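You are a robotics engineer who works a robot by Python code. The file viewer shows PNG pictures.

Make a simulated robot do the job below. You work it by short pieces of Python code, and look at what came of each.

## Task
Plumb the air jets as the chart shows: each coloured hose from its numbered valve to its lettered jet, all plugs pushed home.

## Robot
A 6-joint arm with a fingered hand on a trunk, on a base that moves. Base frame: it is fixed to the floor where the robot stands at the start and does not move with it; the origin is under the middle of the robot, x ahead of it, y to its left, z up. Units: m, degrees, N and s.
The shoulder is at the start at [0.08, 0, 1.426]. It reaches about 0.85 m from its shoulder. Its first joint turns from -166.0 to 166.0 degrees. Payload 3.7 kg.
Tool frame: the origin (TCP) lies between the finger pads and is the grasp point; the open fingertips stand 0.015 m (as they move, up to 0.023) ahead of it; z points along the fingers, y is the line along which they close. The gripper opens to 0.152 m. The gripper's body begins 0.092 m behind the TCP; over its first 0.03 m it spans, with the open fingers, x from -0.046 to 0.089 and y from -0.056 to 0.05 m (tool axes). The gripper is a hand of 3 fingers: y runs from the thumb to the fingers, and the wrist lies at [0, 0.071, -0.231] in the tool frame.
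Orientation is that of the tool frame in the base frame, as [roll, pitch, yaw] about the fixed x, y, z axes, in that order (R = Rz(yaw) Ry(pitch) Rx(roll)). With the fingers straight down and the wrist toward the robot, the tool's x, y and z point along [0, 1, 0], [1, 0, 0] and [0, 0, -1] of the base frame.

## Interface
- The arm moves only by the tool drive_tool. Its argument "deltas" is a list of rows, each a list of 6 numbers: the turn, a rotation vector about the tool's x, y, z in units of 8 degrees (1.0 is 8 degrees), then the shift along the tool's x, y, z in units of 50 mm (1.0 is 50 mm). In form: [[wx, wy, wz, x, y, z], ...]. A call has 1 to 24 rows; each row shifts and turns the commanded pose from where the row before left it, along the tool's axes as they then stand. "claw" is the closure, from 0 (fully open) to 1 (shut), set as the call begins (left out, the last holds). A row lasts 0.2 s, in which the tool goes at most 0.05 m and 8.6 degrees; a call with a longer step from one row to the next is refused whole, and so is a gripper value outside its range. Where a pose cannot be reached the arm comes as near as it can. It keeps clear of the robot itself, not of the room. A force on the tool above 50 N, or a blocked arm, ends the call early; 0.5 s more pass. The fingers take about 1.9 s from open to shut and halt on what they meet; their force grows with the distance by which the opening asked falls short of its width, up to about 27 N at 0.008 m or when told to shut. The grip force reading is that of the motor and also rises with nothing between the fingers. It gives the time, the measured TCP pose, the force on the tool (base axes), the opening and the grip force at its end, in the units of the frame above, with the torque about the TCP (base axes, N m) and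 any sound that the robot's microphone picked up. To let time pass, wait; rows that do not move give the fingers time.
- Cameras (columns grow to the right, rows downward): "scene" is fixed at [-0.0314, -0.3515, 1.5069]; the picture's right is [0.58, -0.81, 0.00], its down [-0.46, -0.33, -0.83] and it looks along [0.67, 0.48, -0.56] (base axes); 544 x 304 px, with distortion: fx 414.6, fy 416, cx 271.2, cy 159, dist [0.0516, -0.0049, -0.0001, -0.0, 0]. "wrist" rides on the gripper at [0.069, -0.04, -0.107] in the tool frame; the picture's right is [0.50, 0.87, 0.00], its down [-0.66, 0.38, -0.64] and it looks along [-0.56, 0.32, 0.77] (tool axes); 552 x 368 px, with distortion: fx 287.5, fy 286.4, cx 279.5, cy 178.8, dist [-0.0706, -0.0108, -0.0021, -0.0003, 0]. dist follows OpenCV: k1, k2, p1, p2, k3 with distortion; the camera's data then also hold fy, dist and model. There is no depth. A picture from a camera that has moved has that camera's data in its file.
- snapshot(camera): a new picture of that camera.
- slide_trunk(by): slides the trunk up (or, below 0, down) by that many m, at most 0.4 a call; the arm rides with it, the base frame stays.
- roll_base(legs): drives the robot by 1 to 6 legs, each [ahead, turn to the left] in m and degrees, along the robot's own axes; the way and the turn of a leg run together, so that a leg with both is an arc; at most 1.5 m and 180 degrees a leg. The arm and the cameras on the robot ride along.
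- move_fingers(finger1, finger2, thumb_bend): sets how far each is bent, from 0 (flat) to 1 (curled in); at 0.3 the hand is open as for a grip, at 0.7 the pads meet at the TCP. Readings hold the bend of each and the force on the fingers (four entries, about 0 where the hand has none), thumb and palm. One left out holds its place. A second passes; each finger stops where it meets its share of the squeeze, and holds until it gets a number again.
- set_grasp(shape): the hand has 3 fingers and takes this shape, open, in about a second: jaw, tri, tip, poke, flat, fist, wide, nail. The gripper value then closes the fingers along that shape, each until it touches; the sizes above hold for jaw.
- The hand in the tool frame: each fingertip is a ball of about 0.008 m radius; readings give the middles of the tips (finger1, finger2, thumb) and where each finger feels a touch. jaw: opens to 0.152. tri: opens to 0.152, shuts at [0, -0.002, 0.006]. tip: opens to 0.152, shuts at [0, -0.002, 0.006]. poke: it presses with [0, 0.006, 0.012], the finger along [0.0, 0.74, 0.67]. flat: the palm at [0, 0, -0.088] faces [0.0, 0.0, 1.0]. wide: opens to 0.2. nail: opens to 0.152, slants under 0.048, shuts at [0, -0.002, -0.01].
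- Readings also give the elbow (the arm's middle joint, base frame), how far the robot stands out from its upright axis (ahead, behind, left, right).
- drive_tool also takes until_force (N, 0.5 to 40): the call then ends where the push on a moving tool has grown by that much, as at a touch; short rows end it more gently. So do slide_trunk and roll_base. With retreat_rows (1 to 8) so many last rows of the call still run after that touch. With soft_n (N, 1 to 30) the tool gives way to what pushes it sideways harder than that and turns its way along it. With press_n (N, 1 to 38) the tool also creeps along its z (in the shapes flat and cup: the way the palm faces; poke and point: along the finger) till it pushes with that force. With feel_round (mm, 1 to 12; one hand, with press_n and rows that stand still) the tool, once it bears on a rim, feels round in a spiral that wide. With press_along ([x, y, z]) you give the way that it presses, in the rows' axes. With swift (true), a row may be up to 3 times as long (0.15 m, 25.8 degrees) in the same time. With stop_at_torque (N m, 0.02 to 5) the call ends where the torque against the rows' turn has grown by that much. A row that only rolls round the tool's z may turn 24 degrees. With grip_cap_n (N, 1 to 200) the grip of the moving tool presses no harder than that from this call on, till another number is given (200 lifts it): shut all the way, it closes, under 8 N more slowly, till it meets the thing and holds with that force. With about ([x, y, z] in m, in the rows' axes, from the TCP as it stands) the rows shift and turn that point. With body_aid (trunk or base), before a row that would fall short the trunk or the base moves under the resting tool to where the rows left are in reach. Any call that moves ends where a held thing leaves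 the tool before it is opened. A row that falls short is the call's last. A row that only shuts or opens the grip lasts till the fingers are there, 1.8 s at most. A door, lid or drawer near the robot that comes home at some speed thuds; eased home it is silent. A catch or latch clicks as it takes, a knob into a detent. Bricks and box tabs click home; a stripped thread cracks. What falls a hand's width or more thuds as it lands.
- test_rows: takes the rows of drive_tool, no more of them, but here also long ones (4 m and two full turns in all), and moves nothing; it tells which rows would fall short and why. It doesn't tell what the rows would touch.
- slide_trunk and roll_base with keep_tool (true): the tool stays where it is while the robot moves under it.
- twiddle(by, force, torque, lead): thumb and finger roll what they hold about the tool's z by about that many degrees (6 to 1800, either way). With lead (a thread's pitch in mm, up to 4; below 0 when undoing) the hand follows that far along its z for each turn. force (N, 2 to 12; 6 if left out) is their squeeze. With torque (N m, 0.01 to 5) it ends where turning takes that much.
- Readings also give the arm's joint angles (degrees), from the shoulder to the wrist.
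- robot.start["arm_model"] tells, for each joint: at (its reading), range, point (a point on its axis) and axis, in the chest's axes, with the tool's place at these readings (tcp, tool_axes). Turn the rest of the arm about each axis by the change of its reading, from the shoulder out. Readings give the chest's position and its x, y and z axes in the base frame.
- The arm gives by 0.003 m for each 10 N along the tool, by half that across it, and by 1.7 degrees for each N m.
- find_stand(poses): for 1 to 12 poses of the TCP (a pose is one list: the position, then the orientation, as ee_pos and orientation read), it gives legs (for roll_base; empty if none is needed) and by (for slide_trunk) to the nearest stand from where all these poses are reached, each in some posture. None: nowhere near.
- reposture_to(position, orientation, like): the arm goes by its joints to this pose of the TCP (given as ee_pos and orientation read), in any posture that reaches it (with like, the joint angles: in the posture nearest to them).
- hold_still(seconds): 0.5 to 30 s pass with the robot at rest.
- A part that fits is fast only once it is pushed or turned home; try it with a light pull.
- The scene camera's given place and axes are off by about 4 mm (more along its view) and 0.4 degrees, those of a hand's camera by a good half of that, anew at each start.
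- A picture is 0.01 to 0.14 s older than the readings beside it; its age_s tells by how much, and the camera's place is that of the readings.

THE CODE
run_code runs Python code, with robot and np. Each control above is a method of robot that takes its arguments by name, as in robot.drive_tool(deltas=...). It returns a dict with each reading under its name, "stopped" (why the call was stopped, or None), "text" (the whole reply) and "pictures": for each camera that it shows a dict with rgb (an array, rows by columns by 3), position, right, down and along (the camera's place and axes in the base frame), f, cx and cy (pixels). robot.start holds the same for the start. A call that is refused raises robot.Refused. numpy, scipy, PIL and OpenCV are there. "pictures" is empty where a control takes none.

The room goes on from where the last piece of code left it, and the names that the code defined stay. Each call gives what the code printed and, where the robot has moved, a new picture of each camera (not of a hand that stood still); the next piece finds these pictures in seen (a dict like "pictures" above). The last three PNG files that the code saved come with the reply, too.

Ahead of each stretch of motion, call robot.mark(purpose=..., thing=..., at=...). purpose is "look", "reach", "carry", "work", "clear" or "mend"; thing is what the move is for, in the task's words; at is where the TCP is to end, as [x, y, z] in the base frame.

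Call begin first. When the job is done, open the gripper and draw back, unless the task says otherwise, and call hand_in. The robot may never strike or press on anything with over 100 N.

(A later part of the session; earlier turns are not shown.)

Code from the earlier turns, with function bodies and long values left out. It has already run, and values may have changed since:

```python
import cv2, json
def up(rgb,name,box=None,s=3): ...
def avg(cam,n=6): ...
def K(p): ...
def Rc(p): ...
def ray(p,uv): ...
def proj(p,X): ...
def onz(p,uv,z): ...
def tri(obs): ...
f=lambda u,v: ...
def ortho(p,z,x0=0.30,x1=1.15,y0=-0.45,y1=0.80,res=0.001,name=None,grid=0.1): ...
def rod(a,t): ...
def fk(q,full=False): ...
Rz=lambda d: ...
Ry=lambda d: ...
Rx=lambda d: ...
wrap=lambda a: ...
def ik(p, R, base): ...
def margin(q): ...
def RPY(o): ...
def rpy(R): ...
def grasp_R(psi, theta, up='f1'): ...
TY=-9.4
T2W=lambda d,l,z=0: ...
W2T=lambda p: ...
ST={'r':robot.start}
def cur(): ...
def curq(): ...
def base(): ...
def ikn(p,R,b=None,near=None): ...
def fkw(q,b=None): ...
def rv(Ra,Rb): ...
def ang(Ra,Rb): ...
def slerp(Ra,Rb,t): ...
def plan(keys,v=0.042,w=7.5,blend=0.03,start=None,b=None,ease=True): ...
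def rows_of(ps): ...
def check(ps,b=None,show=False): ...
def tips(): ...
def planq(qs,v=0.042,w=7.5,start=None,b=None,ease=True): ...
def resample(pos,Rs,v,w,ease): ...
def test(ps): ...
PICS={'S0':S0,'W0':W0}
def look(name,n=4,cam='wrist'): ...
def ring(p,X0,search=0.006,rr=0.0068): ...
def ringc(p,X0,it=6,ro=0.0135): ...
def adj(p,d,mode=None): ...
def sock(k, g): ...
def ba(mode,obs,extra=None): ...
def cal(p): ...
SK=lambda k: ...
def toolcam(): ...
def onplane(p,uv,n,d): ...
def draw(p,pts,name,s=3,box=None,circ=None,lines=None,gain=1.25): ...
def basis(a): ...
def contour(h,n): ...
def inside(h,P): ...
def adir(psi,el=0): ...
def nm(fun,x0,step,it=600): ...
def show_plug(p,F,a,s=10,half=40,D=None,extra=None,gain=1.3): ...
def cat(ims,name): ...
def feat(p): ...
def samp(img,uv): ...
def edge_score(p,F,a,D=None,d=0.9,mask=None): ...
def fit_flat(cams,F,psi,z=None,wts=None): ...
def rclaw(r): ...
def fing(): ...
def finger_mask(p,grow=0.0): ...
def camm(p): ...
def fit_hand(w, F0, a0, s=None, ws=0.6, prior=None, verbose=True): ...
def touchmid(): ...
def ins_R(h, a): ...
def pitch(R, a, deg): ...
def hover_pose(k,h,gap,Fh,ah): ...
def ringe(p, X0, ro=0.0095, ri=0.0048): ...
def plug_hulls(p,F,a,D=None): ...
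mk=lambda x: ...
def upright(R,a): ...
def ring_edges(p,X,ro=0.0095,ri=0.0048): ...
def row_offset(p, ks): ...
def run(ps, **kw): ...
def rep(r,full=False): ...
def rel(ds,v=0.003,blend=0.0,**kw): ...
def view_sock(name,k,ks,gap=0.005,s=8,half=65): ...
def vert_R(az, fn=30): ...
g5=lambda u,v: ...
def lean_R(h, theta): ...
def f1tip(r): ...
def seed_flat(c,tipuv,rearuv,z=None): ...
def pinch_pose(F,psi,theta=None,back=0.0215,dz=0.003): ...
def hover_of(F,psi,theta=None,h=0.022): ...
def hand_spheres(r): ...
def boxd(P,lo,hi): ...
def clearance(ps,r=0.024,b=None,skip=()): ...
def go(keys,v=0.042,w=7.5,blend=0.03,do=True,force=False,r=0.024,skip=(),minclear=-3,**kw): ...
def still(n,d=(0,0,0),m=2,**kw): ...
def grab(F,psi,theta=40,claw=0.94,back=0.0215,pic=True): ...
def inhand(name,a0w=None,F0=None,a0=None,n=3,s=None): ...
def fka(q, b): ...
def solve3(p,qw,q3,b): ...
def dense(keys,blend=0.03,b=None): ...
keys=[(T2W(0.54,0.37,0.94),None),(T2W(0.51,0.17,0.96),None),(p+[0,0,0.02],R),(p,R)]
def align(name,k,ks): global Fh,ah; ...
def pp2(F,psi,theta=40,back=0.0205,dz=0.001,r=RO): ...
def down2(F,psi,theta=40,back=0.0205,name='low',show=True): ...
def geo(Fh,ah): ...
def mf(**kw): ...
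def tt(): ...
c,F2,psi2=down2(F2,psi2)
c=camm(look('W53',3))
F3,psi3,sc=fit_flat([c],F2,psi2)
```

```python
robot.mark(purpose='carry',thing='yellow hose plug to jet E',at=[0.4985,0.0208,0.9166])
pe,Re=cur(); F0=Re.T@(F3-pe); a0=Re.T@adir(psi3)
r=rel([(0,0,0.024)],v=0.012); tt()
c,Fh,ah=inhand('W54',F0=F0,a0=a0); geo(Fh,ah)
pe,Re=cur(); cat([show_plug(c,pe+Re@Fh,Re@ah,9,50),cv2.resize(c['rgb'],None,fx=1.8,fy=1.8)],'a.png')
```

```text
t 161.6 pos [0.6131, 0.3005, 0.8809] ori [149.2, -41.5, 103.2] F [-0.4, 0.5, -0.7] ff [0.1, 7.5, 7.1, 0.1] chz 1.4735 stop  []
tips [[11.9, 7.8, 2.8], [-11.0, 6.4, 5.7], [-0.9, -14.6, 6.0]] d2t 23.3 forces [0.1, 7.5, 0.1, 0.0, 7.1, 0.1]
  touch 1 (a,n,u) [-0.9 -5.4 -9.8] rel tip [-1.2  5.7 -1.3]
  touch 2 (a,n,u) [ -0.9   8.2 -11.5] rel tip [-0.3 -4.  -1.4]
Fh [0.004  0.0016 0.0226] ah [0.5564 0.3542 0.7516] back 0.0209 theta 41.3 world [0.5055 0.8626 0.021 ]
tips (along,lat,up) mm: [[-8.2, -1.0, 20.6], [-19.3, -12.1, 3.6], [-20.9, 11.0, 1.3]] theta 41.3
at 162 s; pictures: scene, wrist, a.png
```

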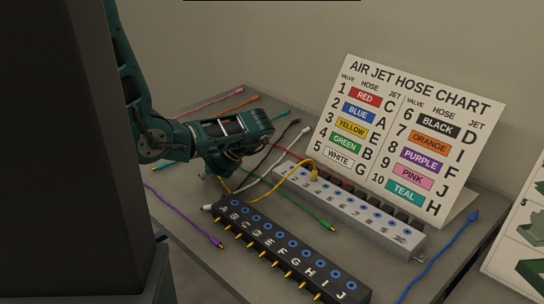

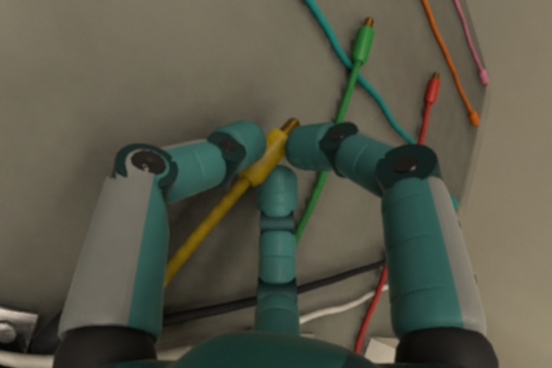

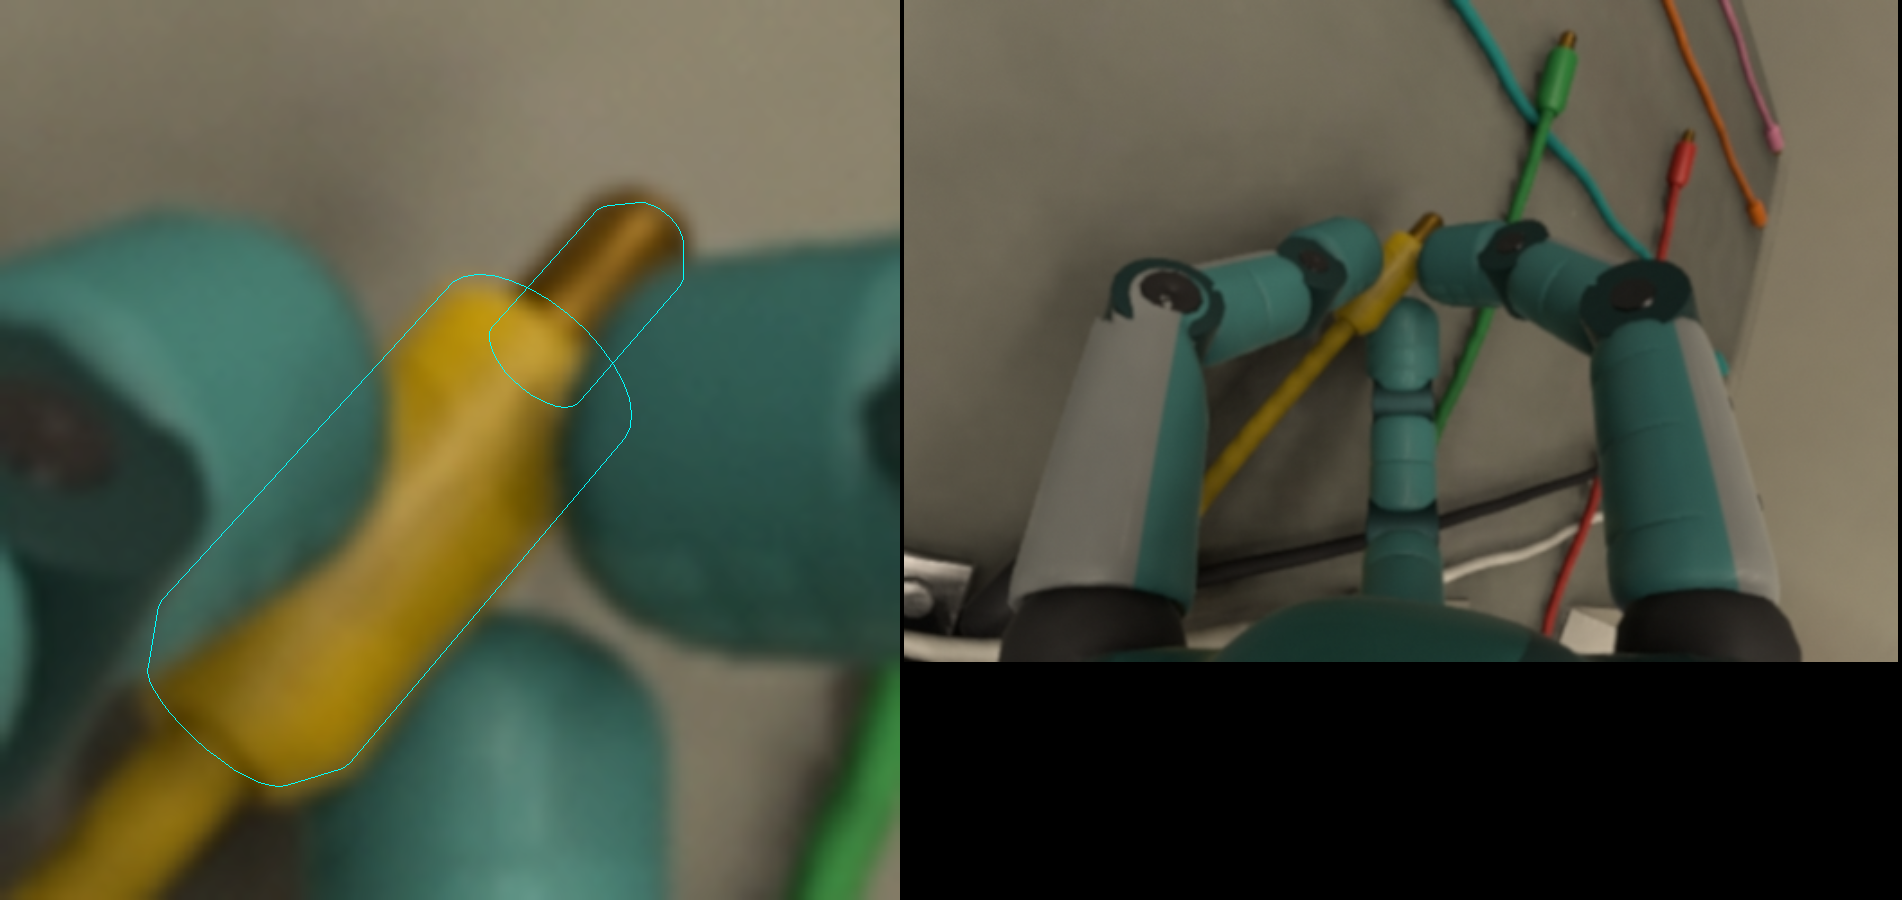

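```python
print([(np.round(W2T(k[0]),3),k[1] is not None) for k in keys])
p,R=hover_pose('E',130,0.008,Fh,ah)
k2=[(keys[0][0],keys[0][1]),(T2W(0.545,0.18,0.955),keys[1][1]),(p+[0,0,0.02],R),(p,R)]
ps=go(k2,v=0.035,do=False)
```

```text
[(array([0.54, 0.37, 0.94]), False), (array([0.51, 0.17, 0.96]), False), (array([0.488, 0.102, 0.937]), True), (array([0.488, 0.102, 0.917]), True)]
rows 18 margin 7 maxstep 9 minJ6 88 end [ 39. -20. 101. -70. -88. -44.] | every row is in reach | {'table': (24, 'th'), 'jets': (10, 'f1')}
at 162 s; pictures: scene, wrist
```

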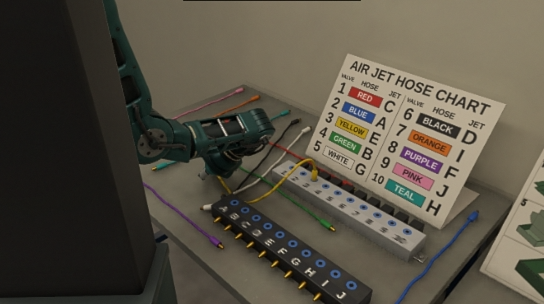

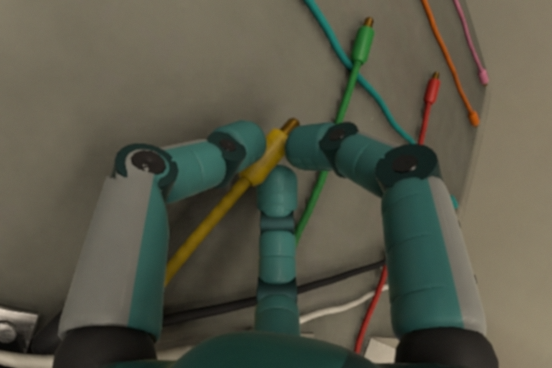

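```python
r=run(ps); tt()
if r['stopped'] is None: c,X=align('W55','E',['D','E','F','G'])
```

```text
t 163.5 pos [0.5877, 0.2389, 0.9433] ori [138.9, -2.1, 117.6] F [0.7, -0.5, -1.0] ff [0.0, 0.0, 0.1, 0.0] chz 1.4735 stop stopped in row 8: the held thing left the tool; the commande ['heard: thud']
tips [[12.9, 7.5, 5.5], [-4.8, 3.3, 1.5], [-0.2, -10.3, 3.3]] d2t 14.5 forces [0.0, 0.0, 0.0, 0.2, 0.1, 0.0]
at 163 s; pictures: scene, wrist
```

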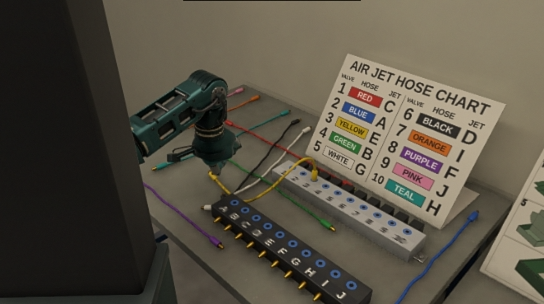

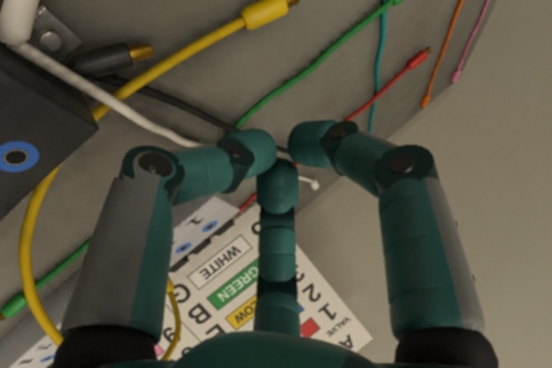

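```python
w2=look('w101',4); s2=look('s101',4,'scene')
A=ortho(camm(PICS['w100']),0.843,0.5,0.75,0.05,0.4,res=0.0004,grid=0.05)
B=ortho(camm(w2),0.843,0.5,0.75,0.05,0.4,res=0.0004,grid=0.05)
print(type(A))
cat([A,B],'a.png')
box=(slice(140,230),slice(185,330))
cat([cv2.resize(PICS['s100']['rgb'][box],None,fx=6.5,fy=6.5,interpolation=cv2.INTER_CUBIC),cv2.resize(s2['rgb'][box],None,fx=6.5,fy=6.5,interpolation=cv2.INTER_CUBIC)],'b.png')
g=np.clip(255*(w2['rgb'][0:200,0:310]/255.)**0.6,0,255).astype(np.uint8)
cat([cv2.resize(g,None,fx=5,fy=5,interpolation=cv2.INTER_CUBIC)],'c.png')
```

```text
<class 'numpy.ndarray'>
at 165 s; pictures: a.png, b.png, c.png
```

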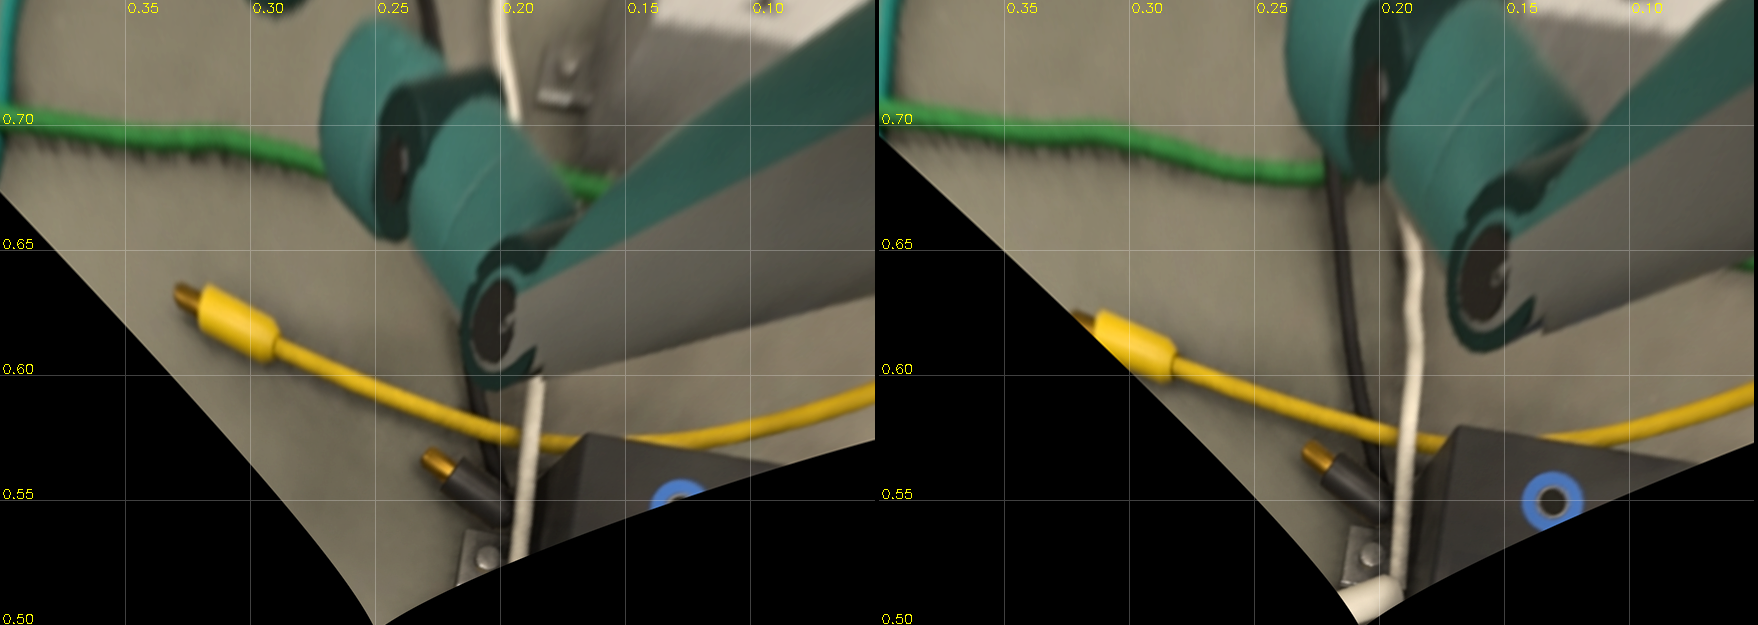

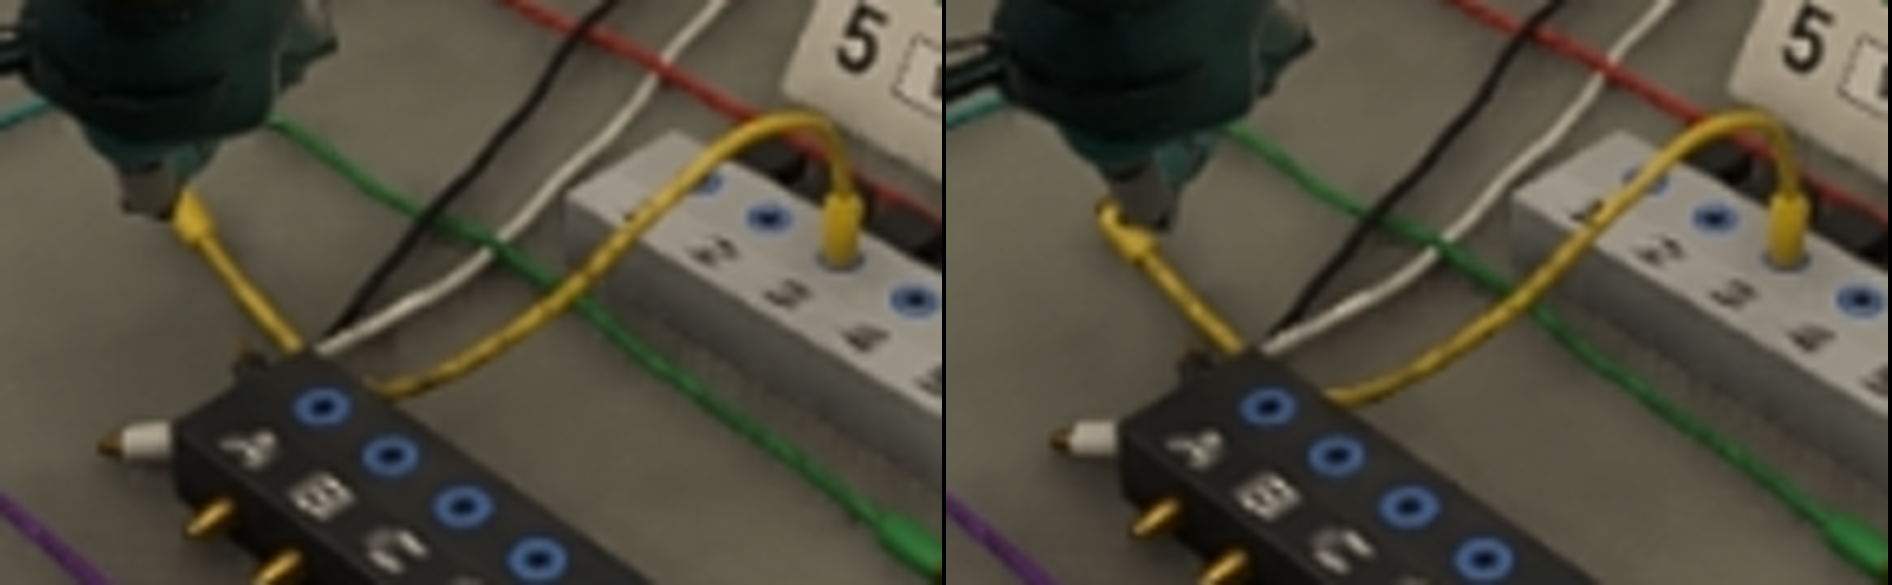

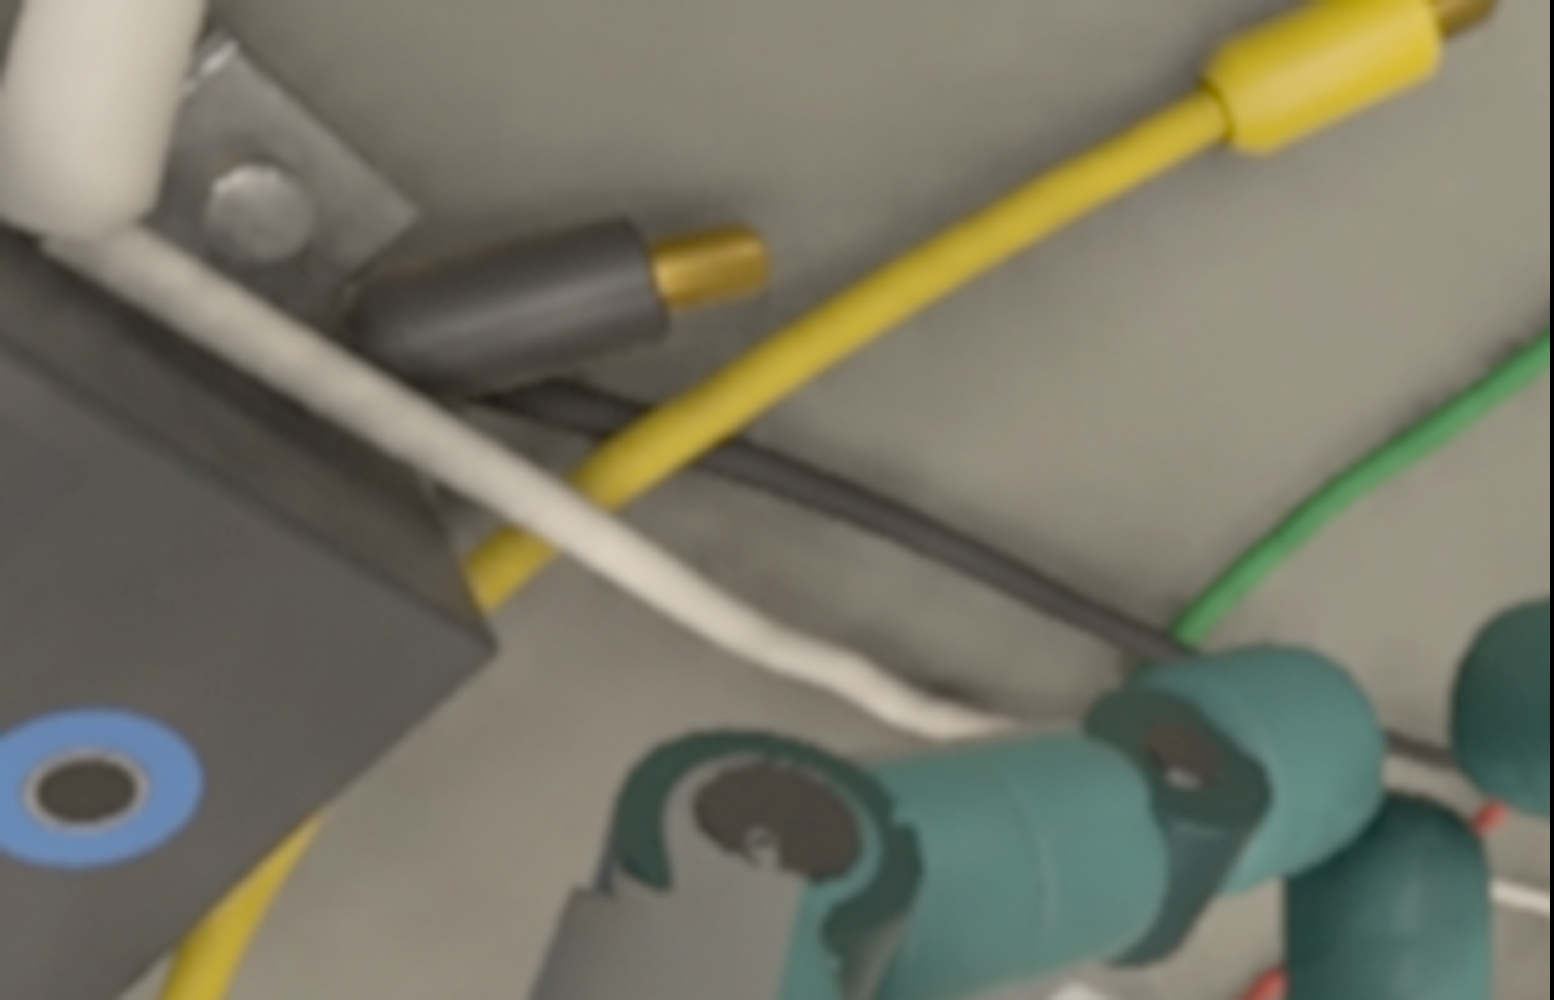

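```python
def crop(k,box=(225,100,335,210),s=4.2):
    im=PICS[k]['rgb'][box[1]:box[3],box[0]:box[2]]
    im=np.clip(255*(im/255.)**0.8,0,255).astype(np.uint8)
    im=cv2.resize(im,None,fx=s,fy=s,interpolation=cv2.INTER_CUBIC).copy()
    for g in range(0,110,10):
        cv2.circle(im,(int(g*s),int(55*s)),1,(255,255,255),-1); cv2.circle(im,(int(55*s),int(g*s)),1,(255,255,255),-1)
    cv2.putText(im,k,(5,20),0,0.7,(255,255,255),2); return im
from PIL import Image
rows=[np.hstack([crop(k) for k in ks]) for ks in (['W11','W12','W13','W14'],['W15','W16','W17','W18'],['W47','W48','W53','W54'])]
Image.fromarray(np.vstack(rows)).save('a.png')
```

```text
at 165 s; pictures: a.png
```

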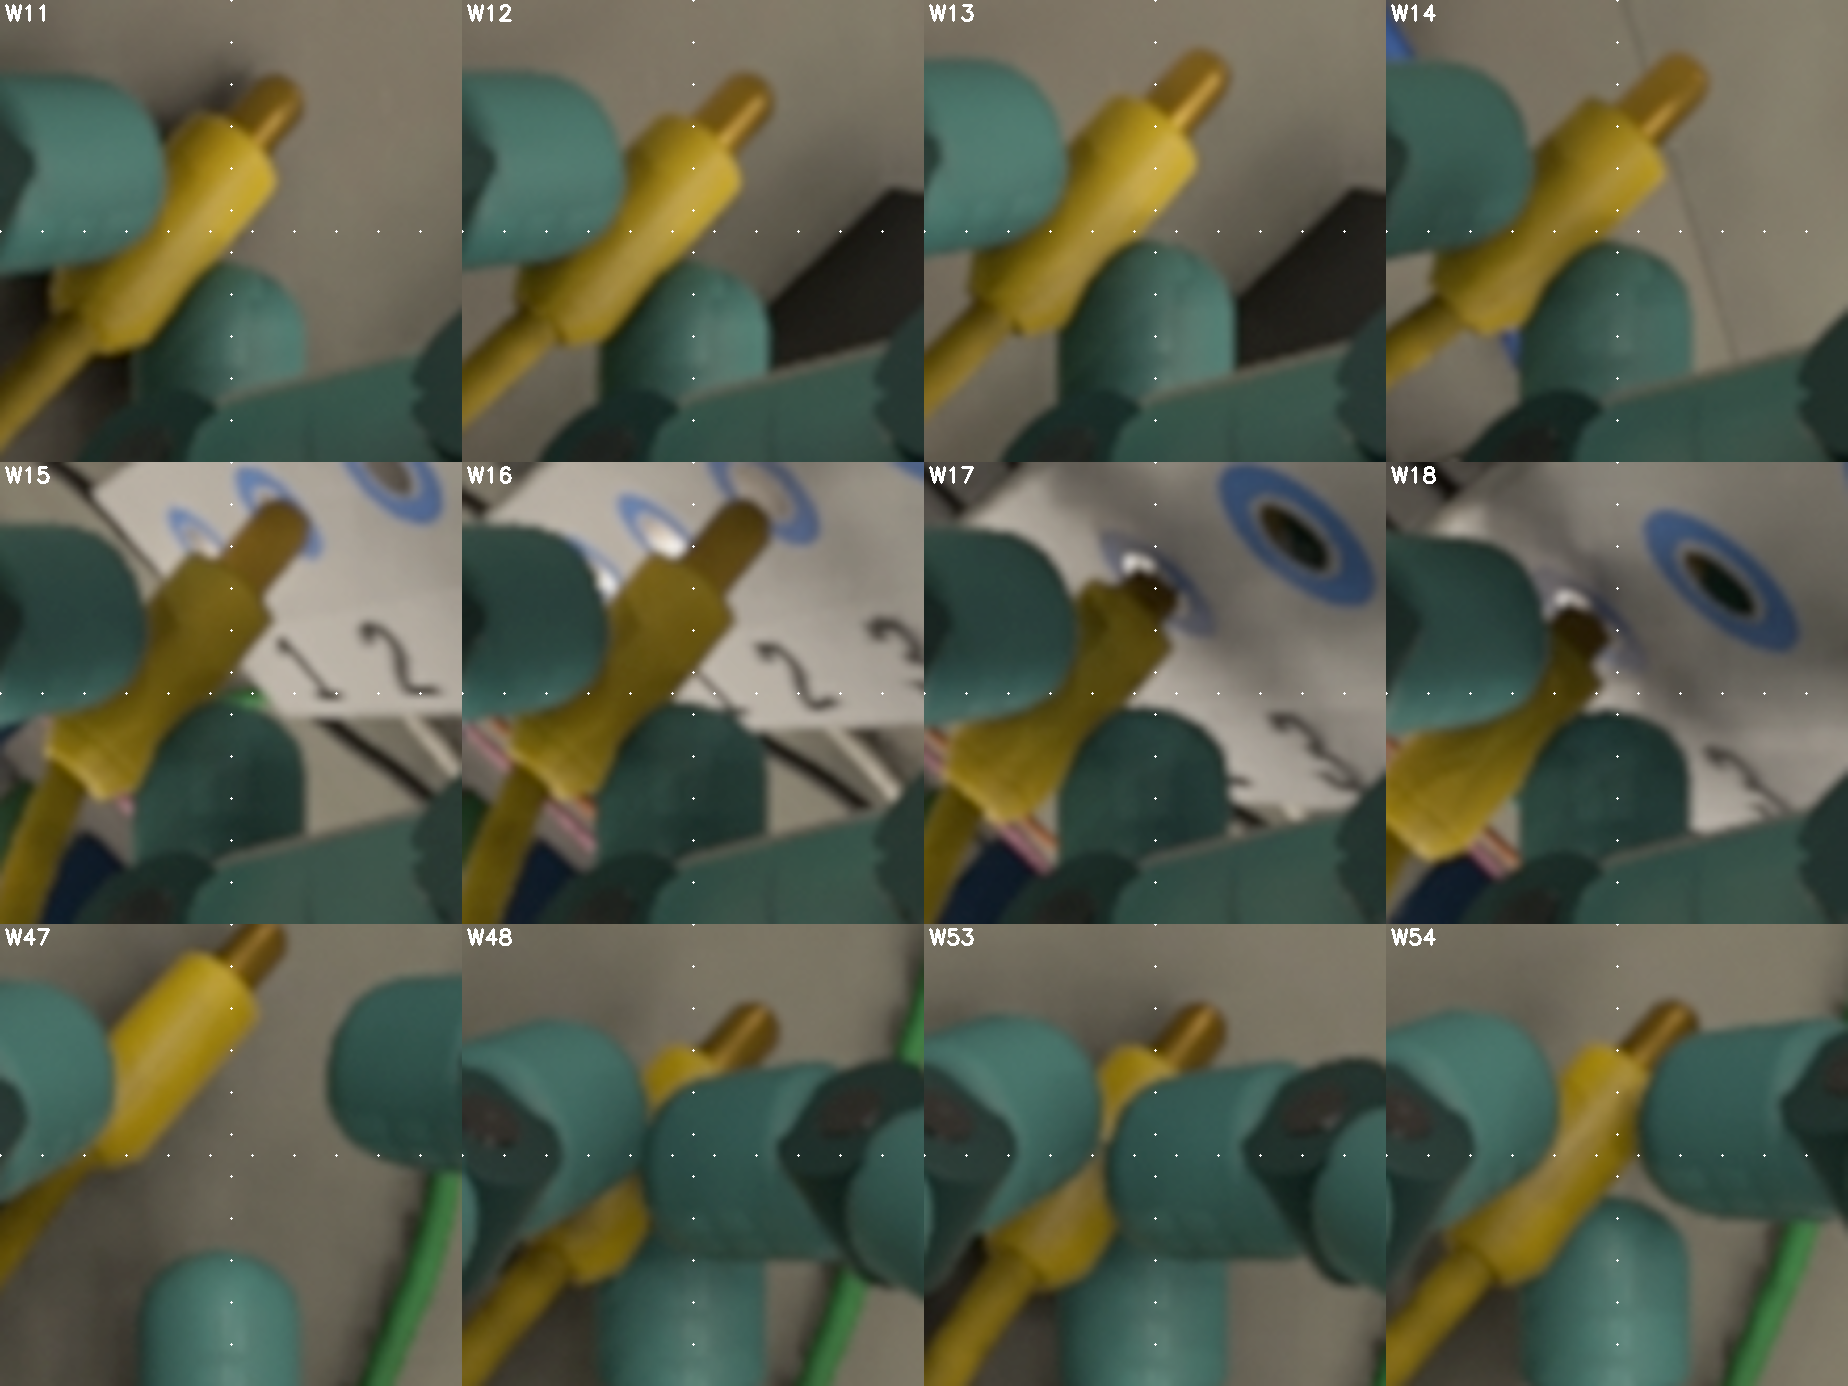

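```python
c=camm(w2)
F,psi,sc=seed_flat(c,np.array([1495,2])/5,np.array([1222,112])/5); print(W2T(F),psi-TY,sc)
p,R=pp2(F,psi)
robot.mark(purpose='mend',thing='yellow hose plug',at=list(map(float,p)))
r=go([(p+[0,0,0.04],R),(p+[0,0,0.014],R)],claw=rclaw(0.0205),grip_cap_n=9)
c=camm(look('W56',3)); F,psi,sc=fit_flat([c],F,psi); print(W2T(F),psi-TY,sc)
cat([show_plug(c,F,adir(psi),7,55),cv2.resize(c['rgb'],None,fx=1.8,fy=1.8)],'a.png')
```

```text
[0.5539 0.4053 0.8465] 76.34656049592341 2.2990421159893275
rows 8 margin -0 maxstep 10 minJ6 103 end [  53.    6.   71.   28. -110.  -37.] | every row is in reach | {'table': (10, 'f2'), 'jets': (36, 'palm')}
t 166.7 pos [0.6038, 0.2914, 0.8726] ori [149.0, -42.1, 108.7] F [-0.2, 0.4, 0.1] ff [0.0, 0.0, 0.0, 0.0] chz 1.4735 stop  []
[0.5534 0.4058 0.8465] 75.30274015060269 2.303189465414478
at 167 s; pictures: scene, wrist, a.png
```

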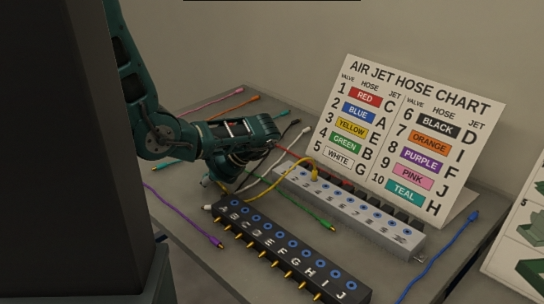

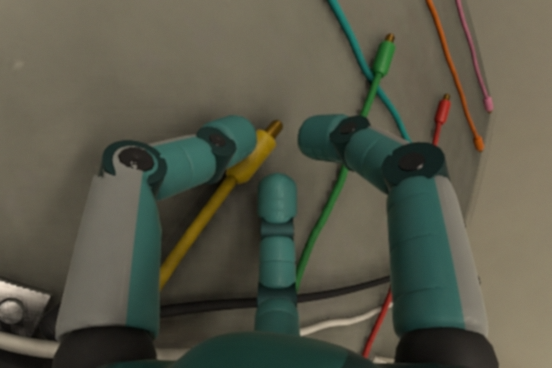

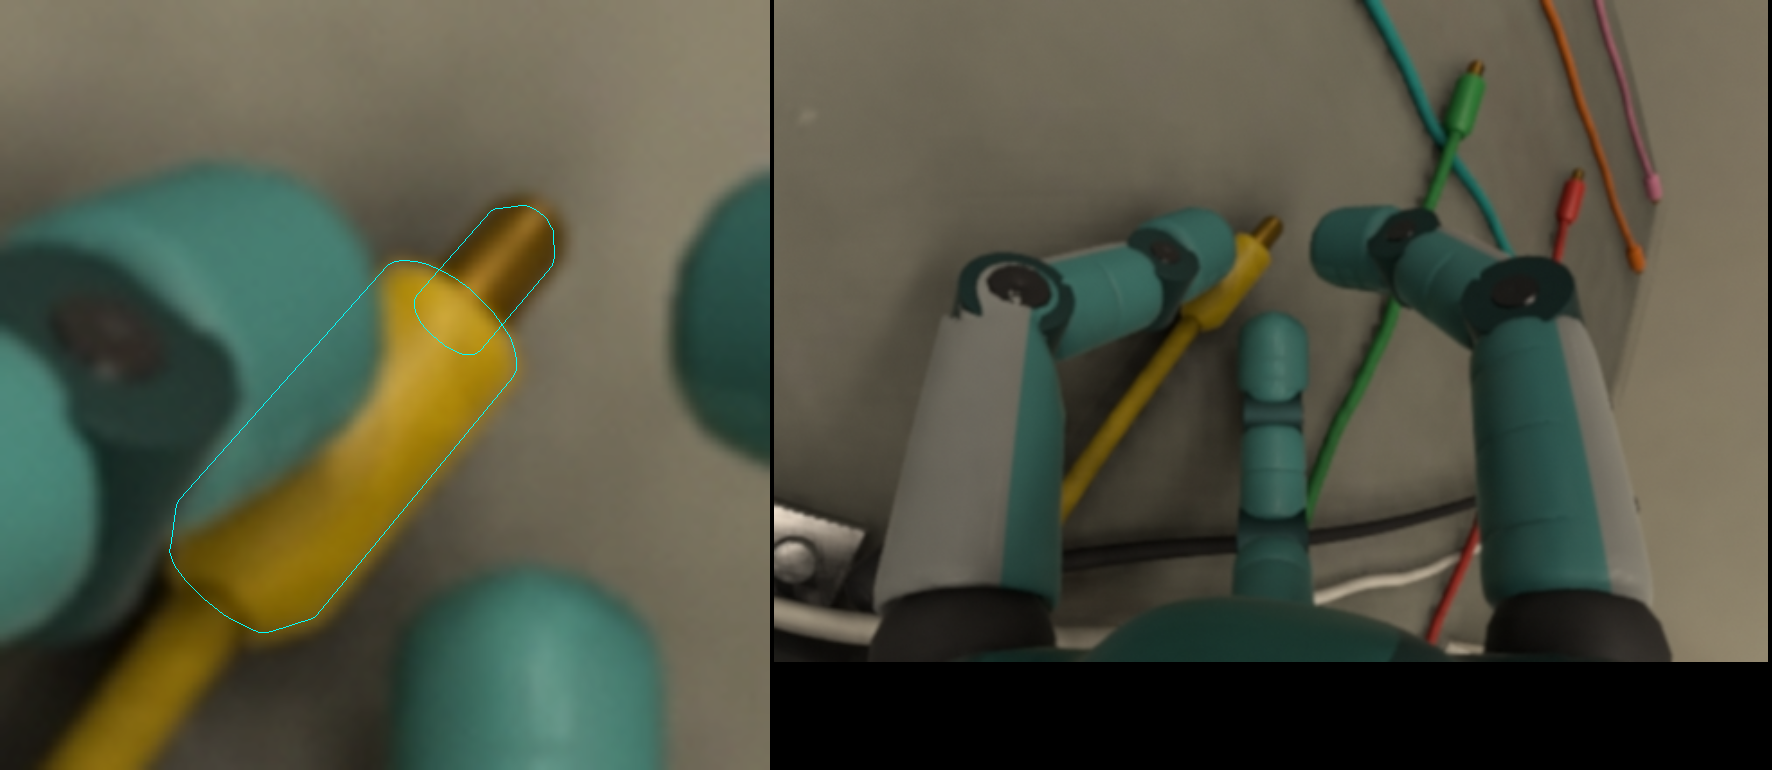

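```python
def pick(F,psi,back=0.0205,press=0.0035):
    c,F2,psi2=down2(F,psi,back=back)
    still(5,(0,0,-press),claw=0.93); tt()
    c=camm(look('shut',2)); F3,psi3,sc=fit_flat([c],F2,psi2)
    r=mf(finger1=0.645); tt()
    pe,Re=cur(); return Re.T@(F3-pe),Re.T@adir(psi3)
F0,a0=pick(F,psi)
ff=ST['r']['finger forces']
if min(ff[1],ff[4])>4:
    robot.mark(purpose='carry',thing='yellow hose plug to jet E',at=[0.4985,0.0208,0.9166])
    look('d0',2)
    p0,R0=ST['cmd']; d=T2W(0,-0.012,0.05)
    r=run([(p0+d*k,R0) for k in (0.2,0.4,0.6,0.8,1,1,1,1)]); tt(); look('d1',2)
    Image.fromarray(np.hstack([crop(k) for k in ('shut','d0','d1')])).save('a.png')
```

```text
rows 6 margin 6 maxstep 1 minJ6 105 end [  53.    7.   65.   28. -105.  -38.] | every row is in reach | {'table': (-10, 'f2'), 'jets': (17, 'palm')}
t 168.2 pos [0.6026, 0.2932, 0.8623] ori [149.3, -42.1, 107.7] F [-0.3, -0.8, 0.1] ff [0.0, 0.0, 0.4, 0.1] chz 1.4735 stop stopped in row 5: the force on the tool changed by as much a []
tips z [27.9  3.8  4.7] mid along/lat -21.3 2.8 dpsi 1.3 sc 2.32
t 169.2 pos [0.6022, 0.2943, 0.8586] ori [149.3, -42.1, 107.7] F [1.0, 0.8, 0.5] ff [0.0, 4.9, 5.9, 0.0] chz 1.4735 stop  ['mean force: [-0.29, 0.57, 2.08]']
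tips [[5.5, 4.4, 2.4], [-12.1, 7.1, 4.5], [0.2, -14.9, 5.5]] d2t 25.2 forces [0.0, 4.9, 0.0, 0.1, 5.9, 0.0]
  touch 1 (a,n,u) [-0.8 -6.  -9.5] rel tip [ 0.2  6.2 -1.3]
  touch 2 (a,n,u) [  0.3   7.8 -11.4] rel tip [ 0.8 -5.2 -2.3]
t 170.1 pos [0.602, 0.2941, 0.8588] ori [149.3, -42.1, 107.7] F [0.1, 0.4, 0.9] ff [0.0, 3.6, 4.7, 0.0] chz 1.4735 stop  ['mean force: [-0.16, 0.49, 2.01]']
tips [[17.3, 9.7, 6.4], [-14.0, 8.3, 4.9], [0.2, -14.9, 5.5]] d2t 27.2 touch [None, [-11.3, 2.0, 5.7], [-5.0, -12.1, 9.4]] [0.0, 3.6, 0.0, 0.0, 4.7, 0.0]
tips [[17.3, 9.7, 6.4], [-14.0, 8.3, 4.9], [0.2, -14.9, 5.5]] d2t 27.2 forces [0.0, 3.6, 0.0, 0.0, 4.7, 0.0]
  touch 1 (a,n,u) [ -1.3  -7.4 -10.4] rel tip [ 0.1  6.8 -1.1]
  touch 2 (a,n,u) [  0.5   8.  -14. ] rel tip [ 1.  -5.  -4.9]
at 170 s; pictures: scene, wrist
```

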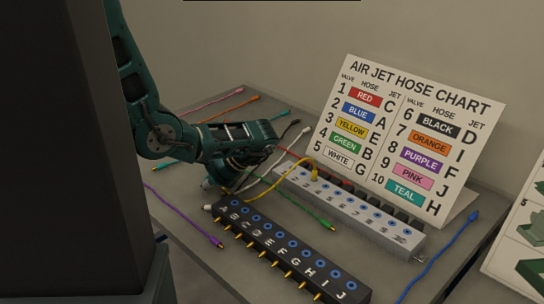

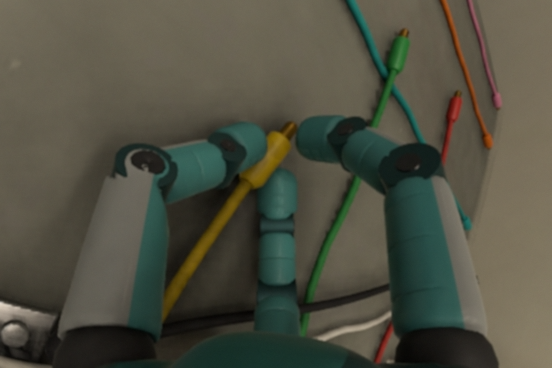

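```python
robot.mark(purpose='carry',thing='yellow hose plug to jet E',at=[0.4985,0.0208,0.9166])
look('d0',2)
p0,R0=ST['cmd']; d=T2W(0,-0.012,0.05); print(d)
r=run([(p0+d*k,R0) for k in (0.15,0.35,0.6,0.8,1,1,1,1)]); tt(); look('d1',2)
Image.fromarray(np.hstack([crop(k) for k in ('shut','d0','d1')])).save('a.png')
```

```text
[-0.002  -0.0118  0.05  ]
t 171.3 pos [0.6018, 0.2837, 0.8982] ori [149.3, -42.1, 107.7] F [0.6, 0.4, 0.6] ff [0.0, 2.8, 2.6, 0.1] chz 1.4735 stop  ['out of reach, approached as far as the arm can: row 4 (row 4: joint 5 at its end (1 is at the shoulder); short by 0.004 m and 0.0 degrees)']
tips [[17.3, 9.7, 6.4], [-12.8, 6.4, 5.6], [-0.5, -14.3, 6.5]] d2t 24.1 forces [0.0, 2.8, 0.0, 0.0, 2.6, 0.1]
  touch 1 (a,n,u) [ -1.1  -6.9 -10. ] rel tip [-0.3  5.  -0.4]
  touch 2 (a,n,u) [  0.2   6.5 -10.6] rel tip [ 0.1 -5.7 -0.6]
at 171 s; pictures: scene, wrist, a.png
```

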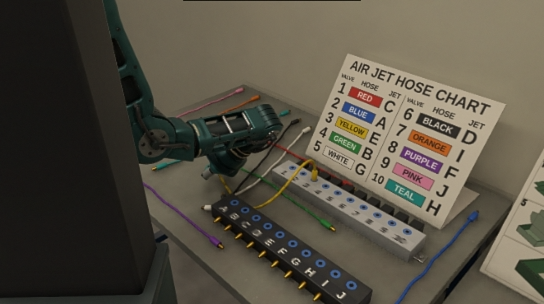

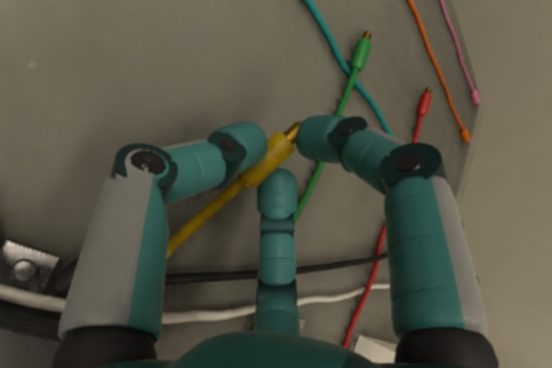

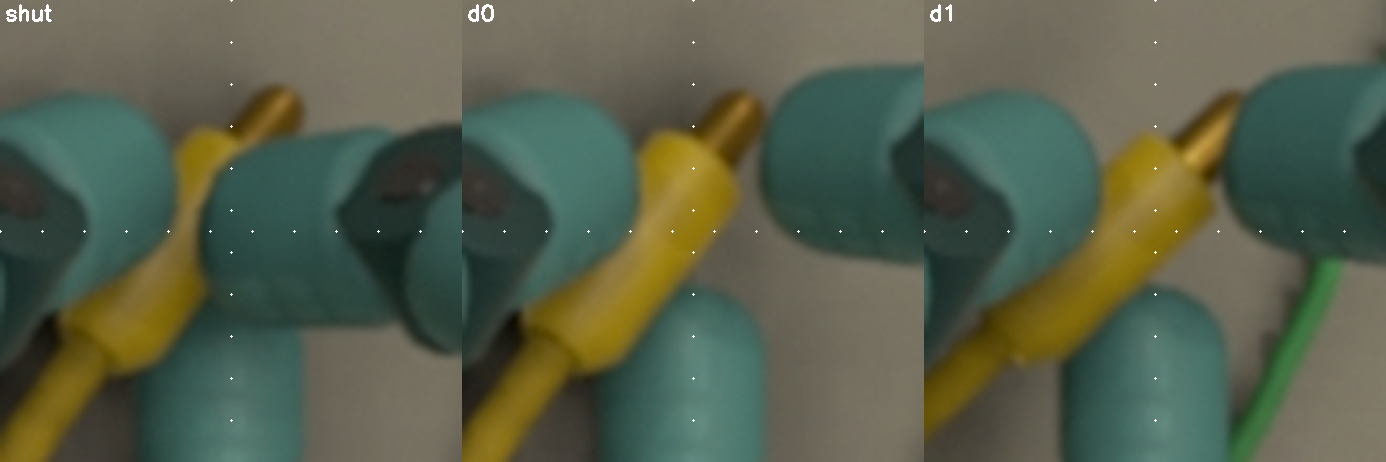

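```python
ST['cmd']=cur()
r=mf(finger2=0.735); tt()
c,Fh,ah=inhand('d2',F0=F0,a0=pitch(np.eye(3),a0,0)@a0 if False else np.array([0.68,0.40,0.61])); geo(Fh,ah)
pe,Re=cur(); cat([show_plug(c,pe+Re@Fh,Re@ah,9,50),cv2.resize(c['rgb'],None,fx=1.8,fy=1.8)],'a.png')
print(curq())
```

```text
t 175.4 pos [0.6017, 0.2838, 0.8979] ori [149.3, -42.1, 107.7] F [-0.4, 0.5, -1.0] ff [0.0, 2.2, 2.0, 0.0] chz 1.4735 stop  ['mean force: [-0.12, -0.29, -0.31]']
tips [[17.3, 9.7, 6.4], [-12.8, 6.7, 6.1], [0.0, -14.1, 4.7]] d2t 24.5 touch [None, [-10.2, 1.8, 6.6], [-4.0, -9.4, 7.8]] [0.0, 2.2, 0.0, 0.1, 2.0, 0.0]
tips [[17.3, 9.7, 6.4], [-12.8, 6.7, 6.1], [0.0, -14.1, 4.7]] d2t 24.5 forces [0.0, 2.2, 0.0, 0.1, 2.0, 0.0]
  touch 1 (a,n,u) [ -0.   -6.7 -10.3] rel tip [ 0.3  5.5 -0.5]
  touch 2 (a,n,u) [  0.7   6.1 -11.3] rel tip [ 1.7 -6.1 -2.8]
Fh [0.0033 0.0032 0.02  ] ah [0.6231 0.4658 0.6284] back 0.0178 theta 51.1 world [0.485  0.8529 0.1933]
tips (along,lat,up) mm: [[3.2, 3.1, 20.1], [-17.1, -12.5, 4.0], [-19.7, 11.8, 3.7]] theta 51.1
[  54.4    4.6   78.6   29.3 -115.2  -34.4]
at 175 s; pictures: scene, wrist, a.png
```

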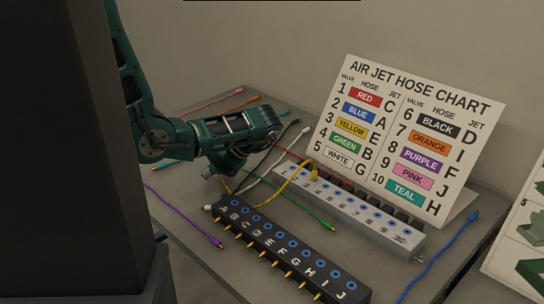

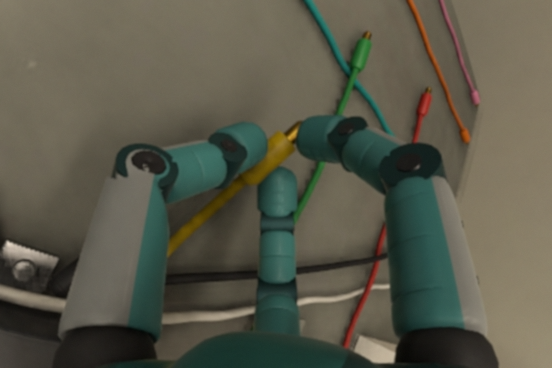

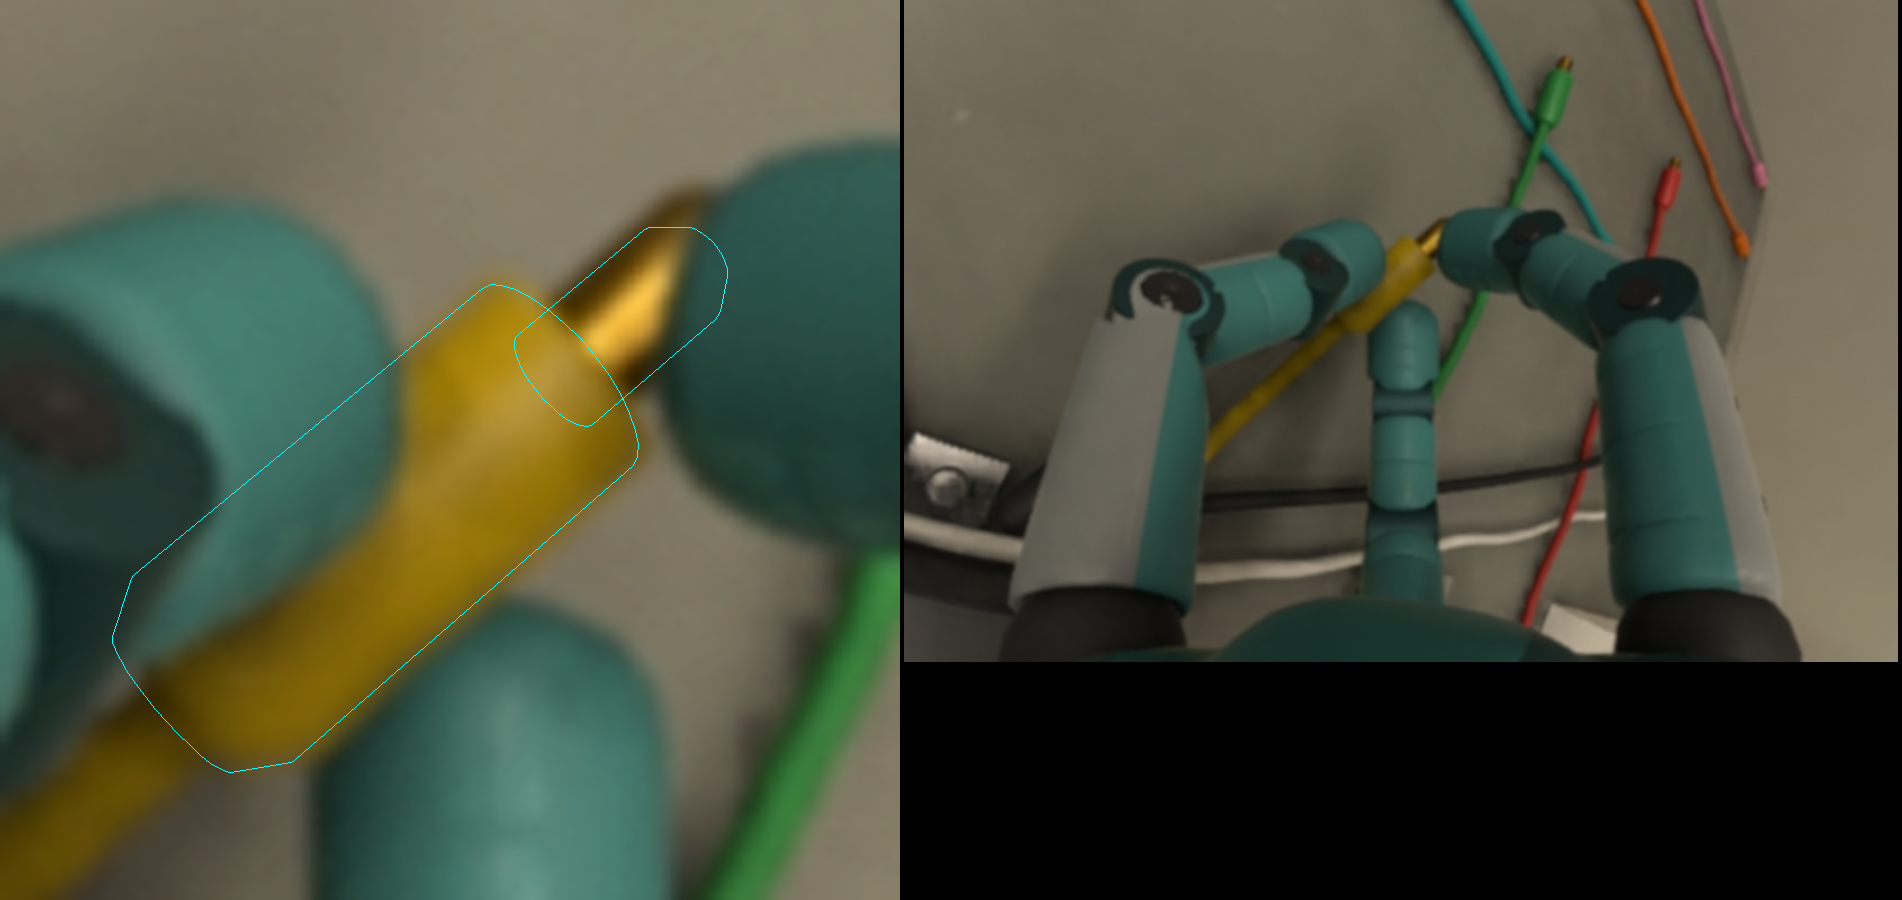

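```python
from scipy.spatial.transform import Rotation as Rot
Rd=Rot.from_euler('xyz',[136.7,-8.6,116.0],degrees=True).as_matrix(); Rp=Rot.from_euler('xyz',[149.2,-41.5,103.2],degrees=True).as_matrix()
rv=Rot.from_matrix(Rp.T@Rd).as_rotvec(degrees=True)
BU=np.array([[0.557,0.321,0.766],[0.5,-0.866,0],[0.663,0.383,-0.643]])
print('turn at the drop (a,n,u):',np.round(BU@rv,1))
p0,R0=ST['cmd']; R1=R0@Rot.from_rotvec(rv*0.5,degrees=True).as_matrix()
M=np.array([-0.0065,-0.0038,0.0055]); p1=p0+R0@M-R1@M+[0,0,0.004]
r=go([(p1,R1)],w=5); tt(); look('d3',2)
Image.fromarray(np.hstack([crop(k) for k in ('d1','d2','d3')])).save('a.png')
```

```text
turn at the drop (a,n,u): [-32.1  13.2   7. ]
Traceback (most recent call last):
  File "code69", line 32, in go
    ps=plan(keys,v=v,w=w,blend=blend,start=ST['cmd']); c=check(ps); t=test(ps).split('\n')[0]; cl=clearance(ps[1:],r,skip=skip); print(c,'|',t,'|',cl)
  File "code7", line 41, in plan
    st=start or cur(); pos,Rs=dense([st]+list(keys),blend,b)
                              ~~~~~^^^^^^^^^^^^^^^^^^^^^^^^^
  File "code80", line 30, in dense
    if ang(Ra,Rb)>58: qa,qb=ikn(pos[idx[0]],Ra,b),ikn(pos[idx[-1]],Rb,b)
       ~~~^^^^^^^
  File "code7", line 18, in ang
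    def ang(Ra,Rb): return np.degrees(np.linalg.norm(rv(Ra,Rb)))
                                                     ~~^^^^^^^
TypeError: 'numpy.ndarray' object is not callable
at 175 s; pictures: none, as the robot has not moved
```

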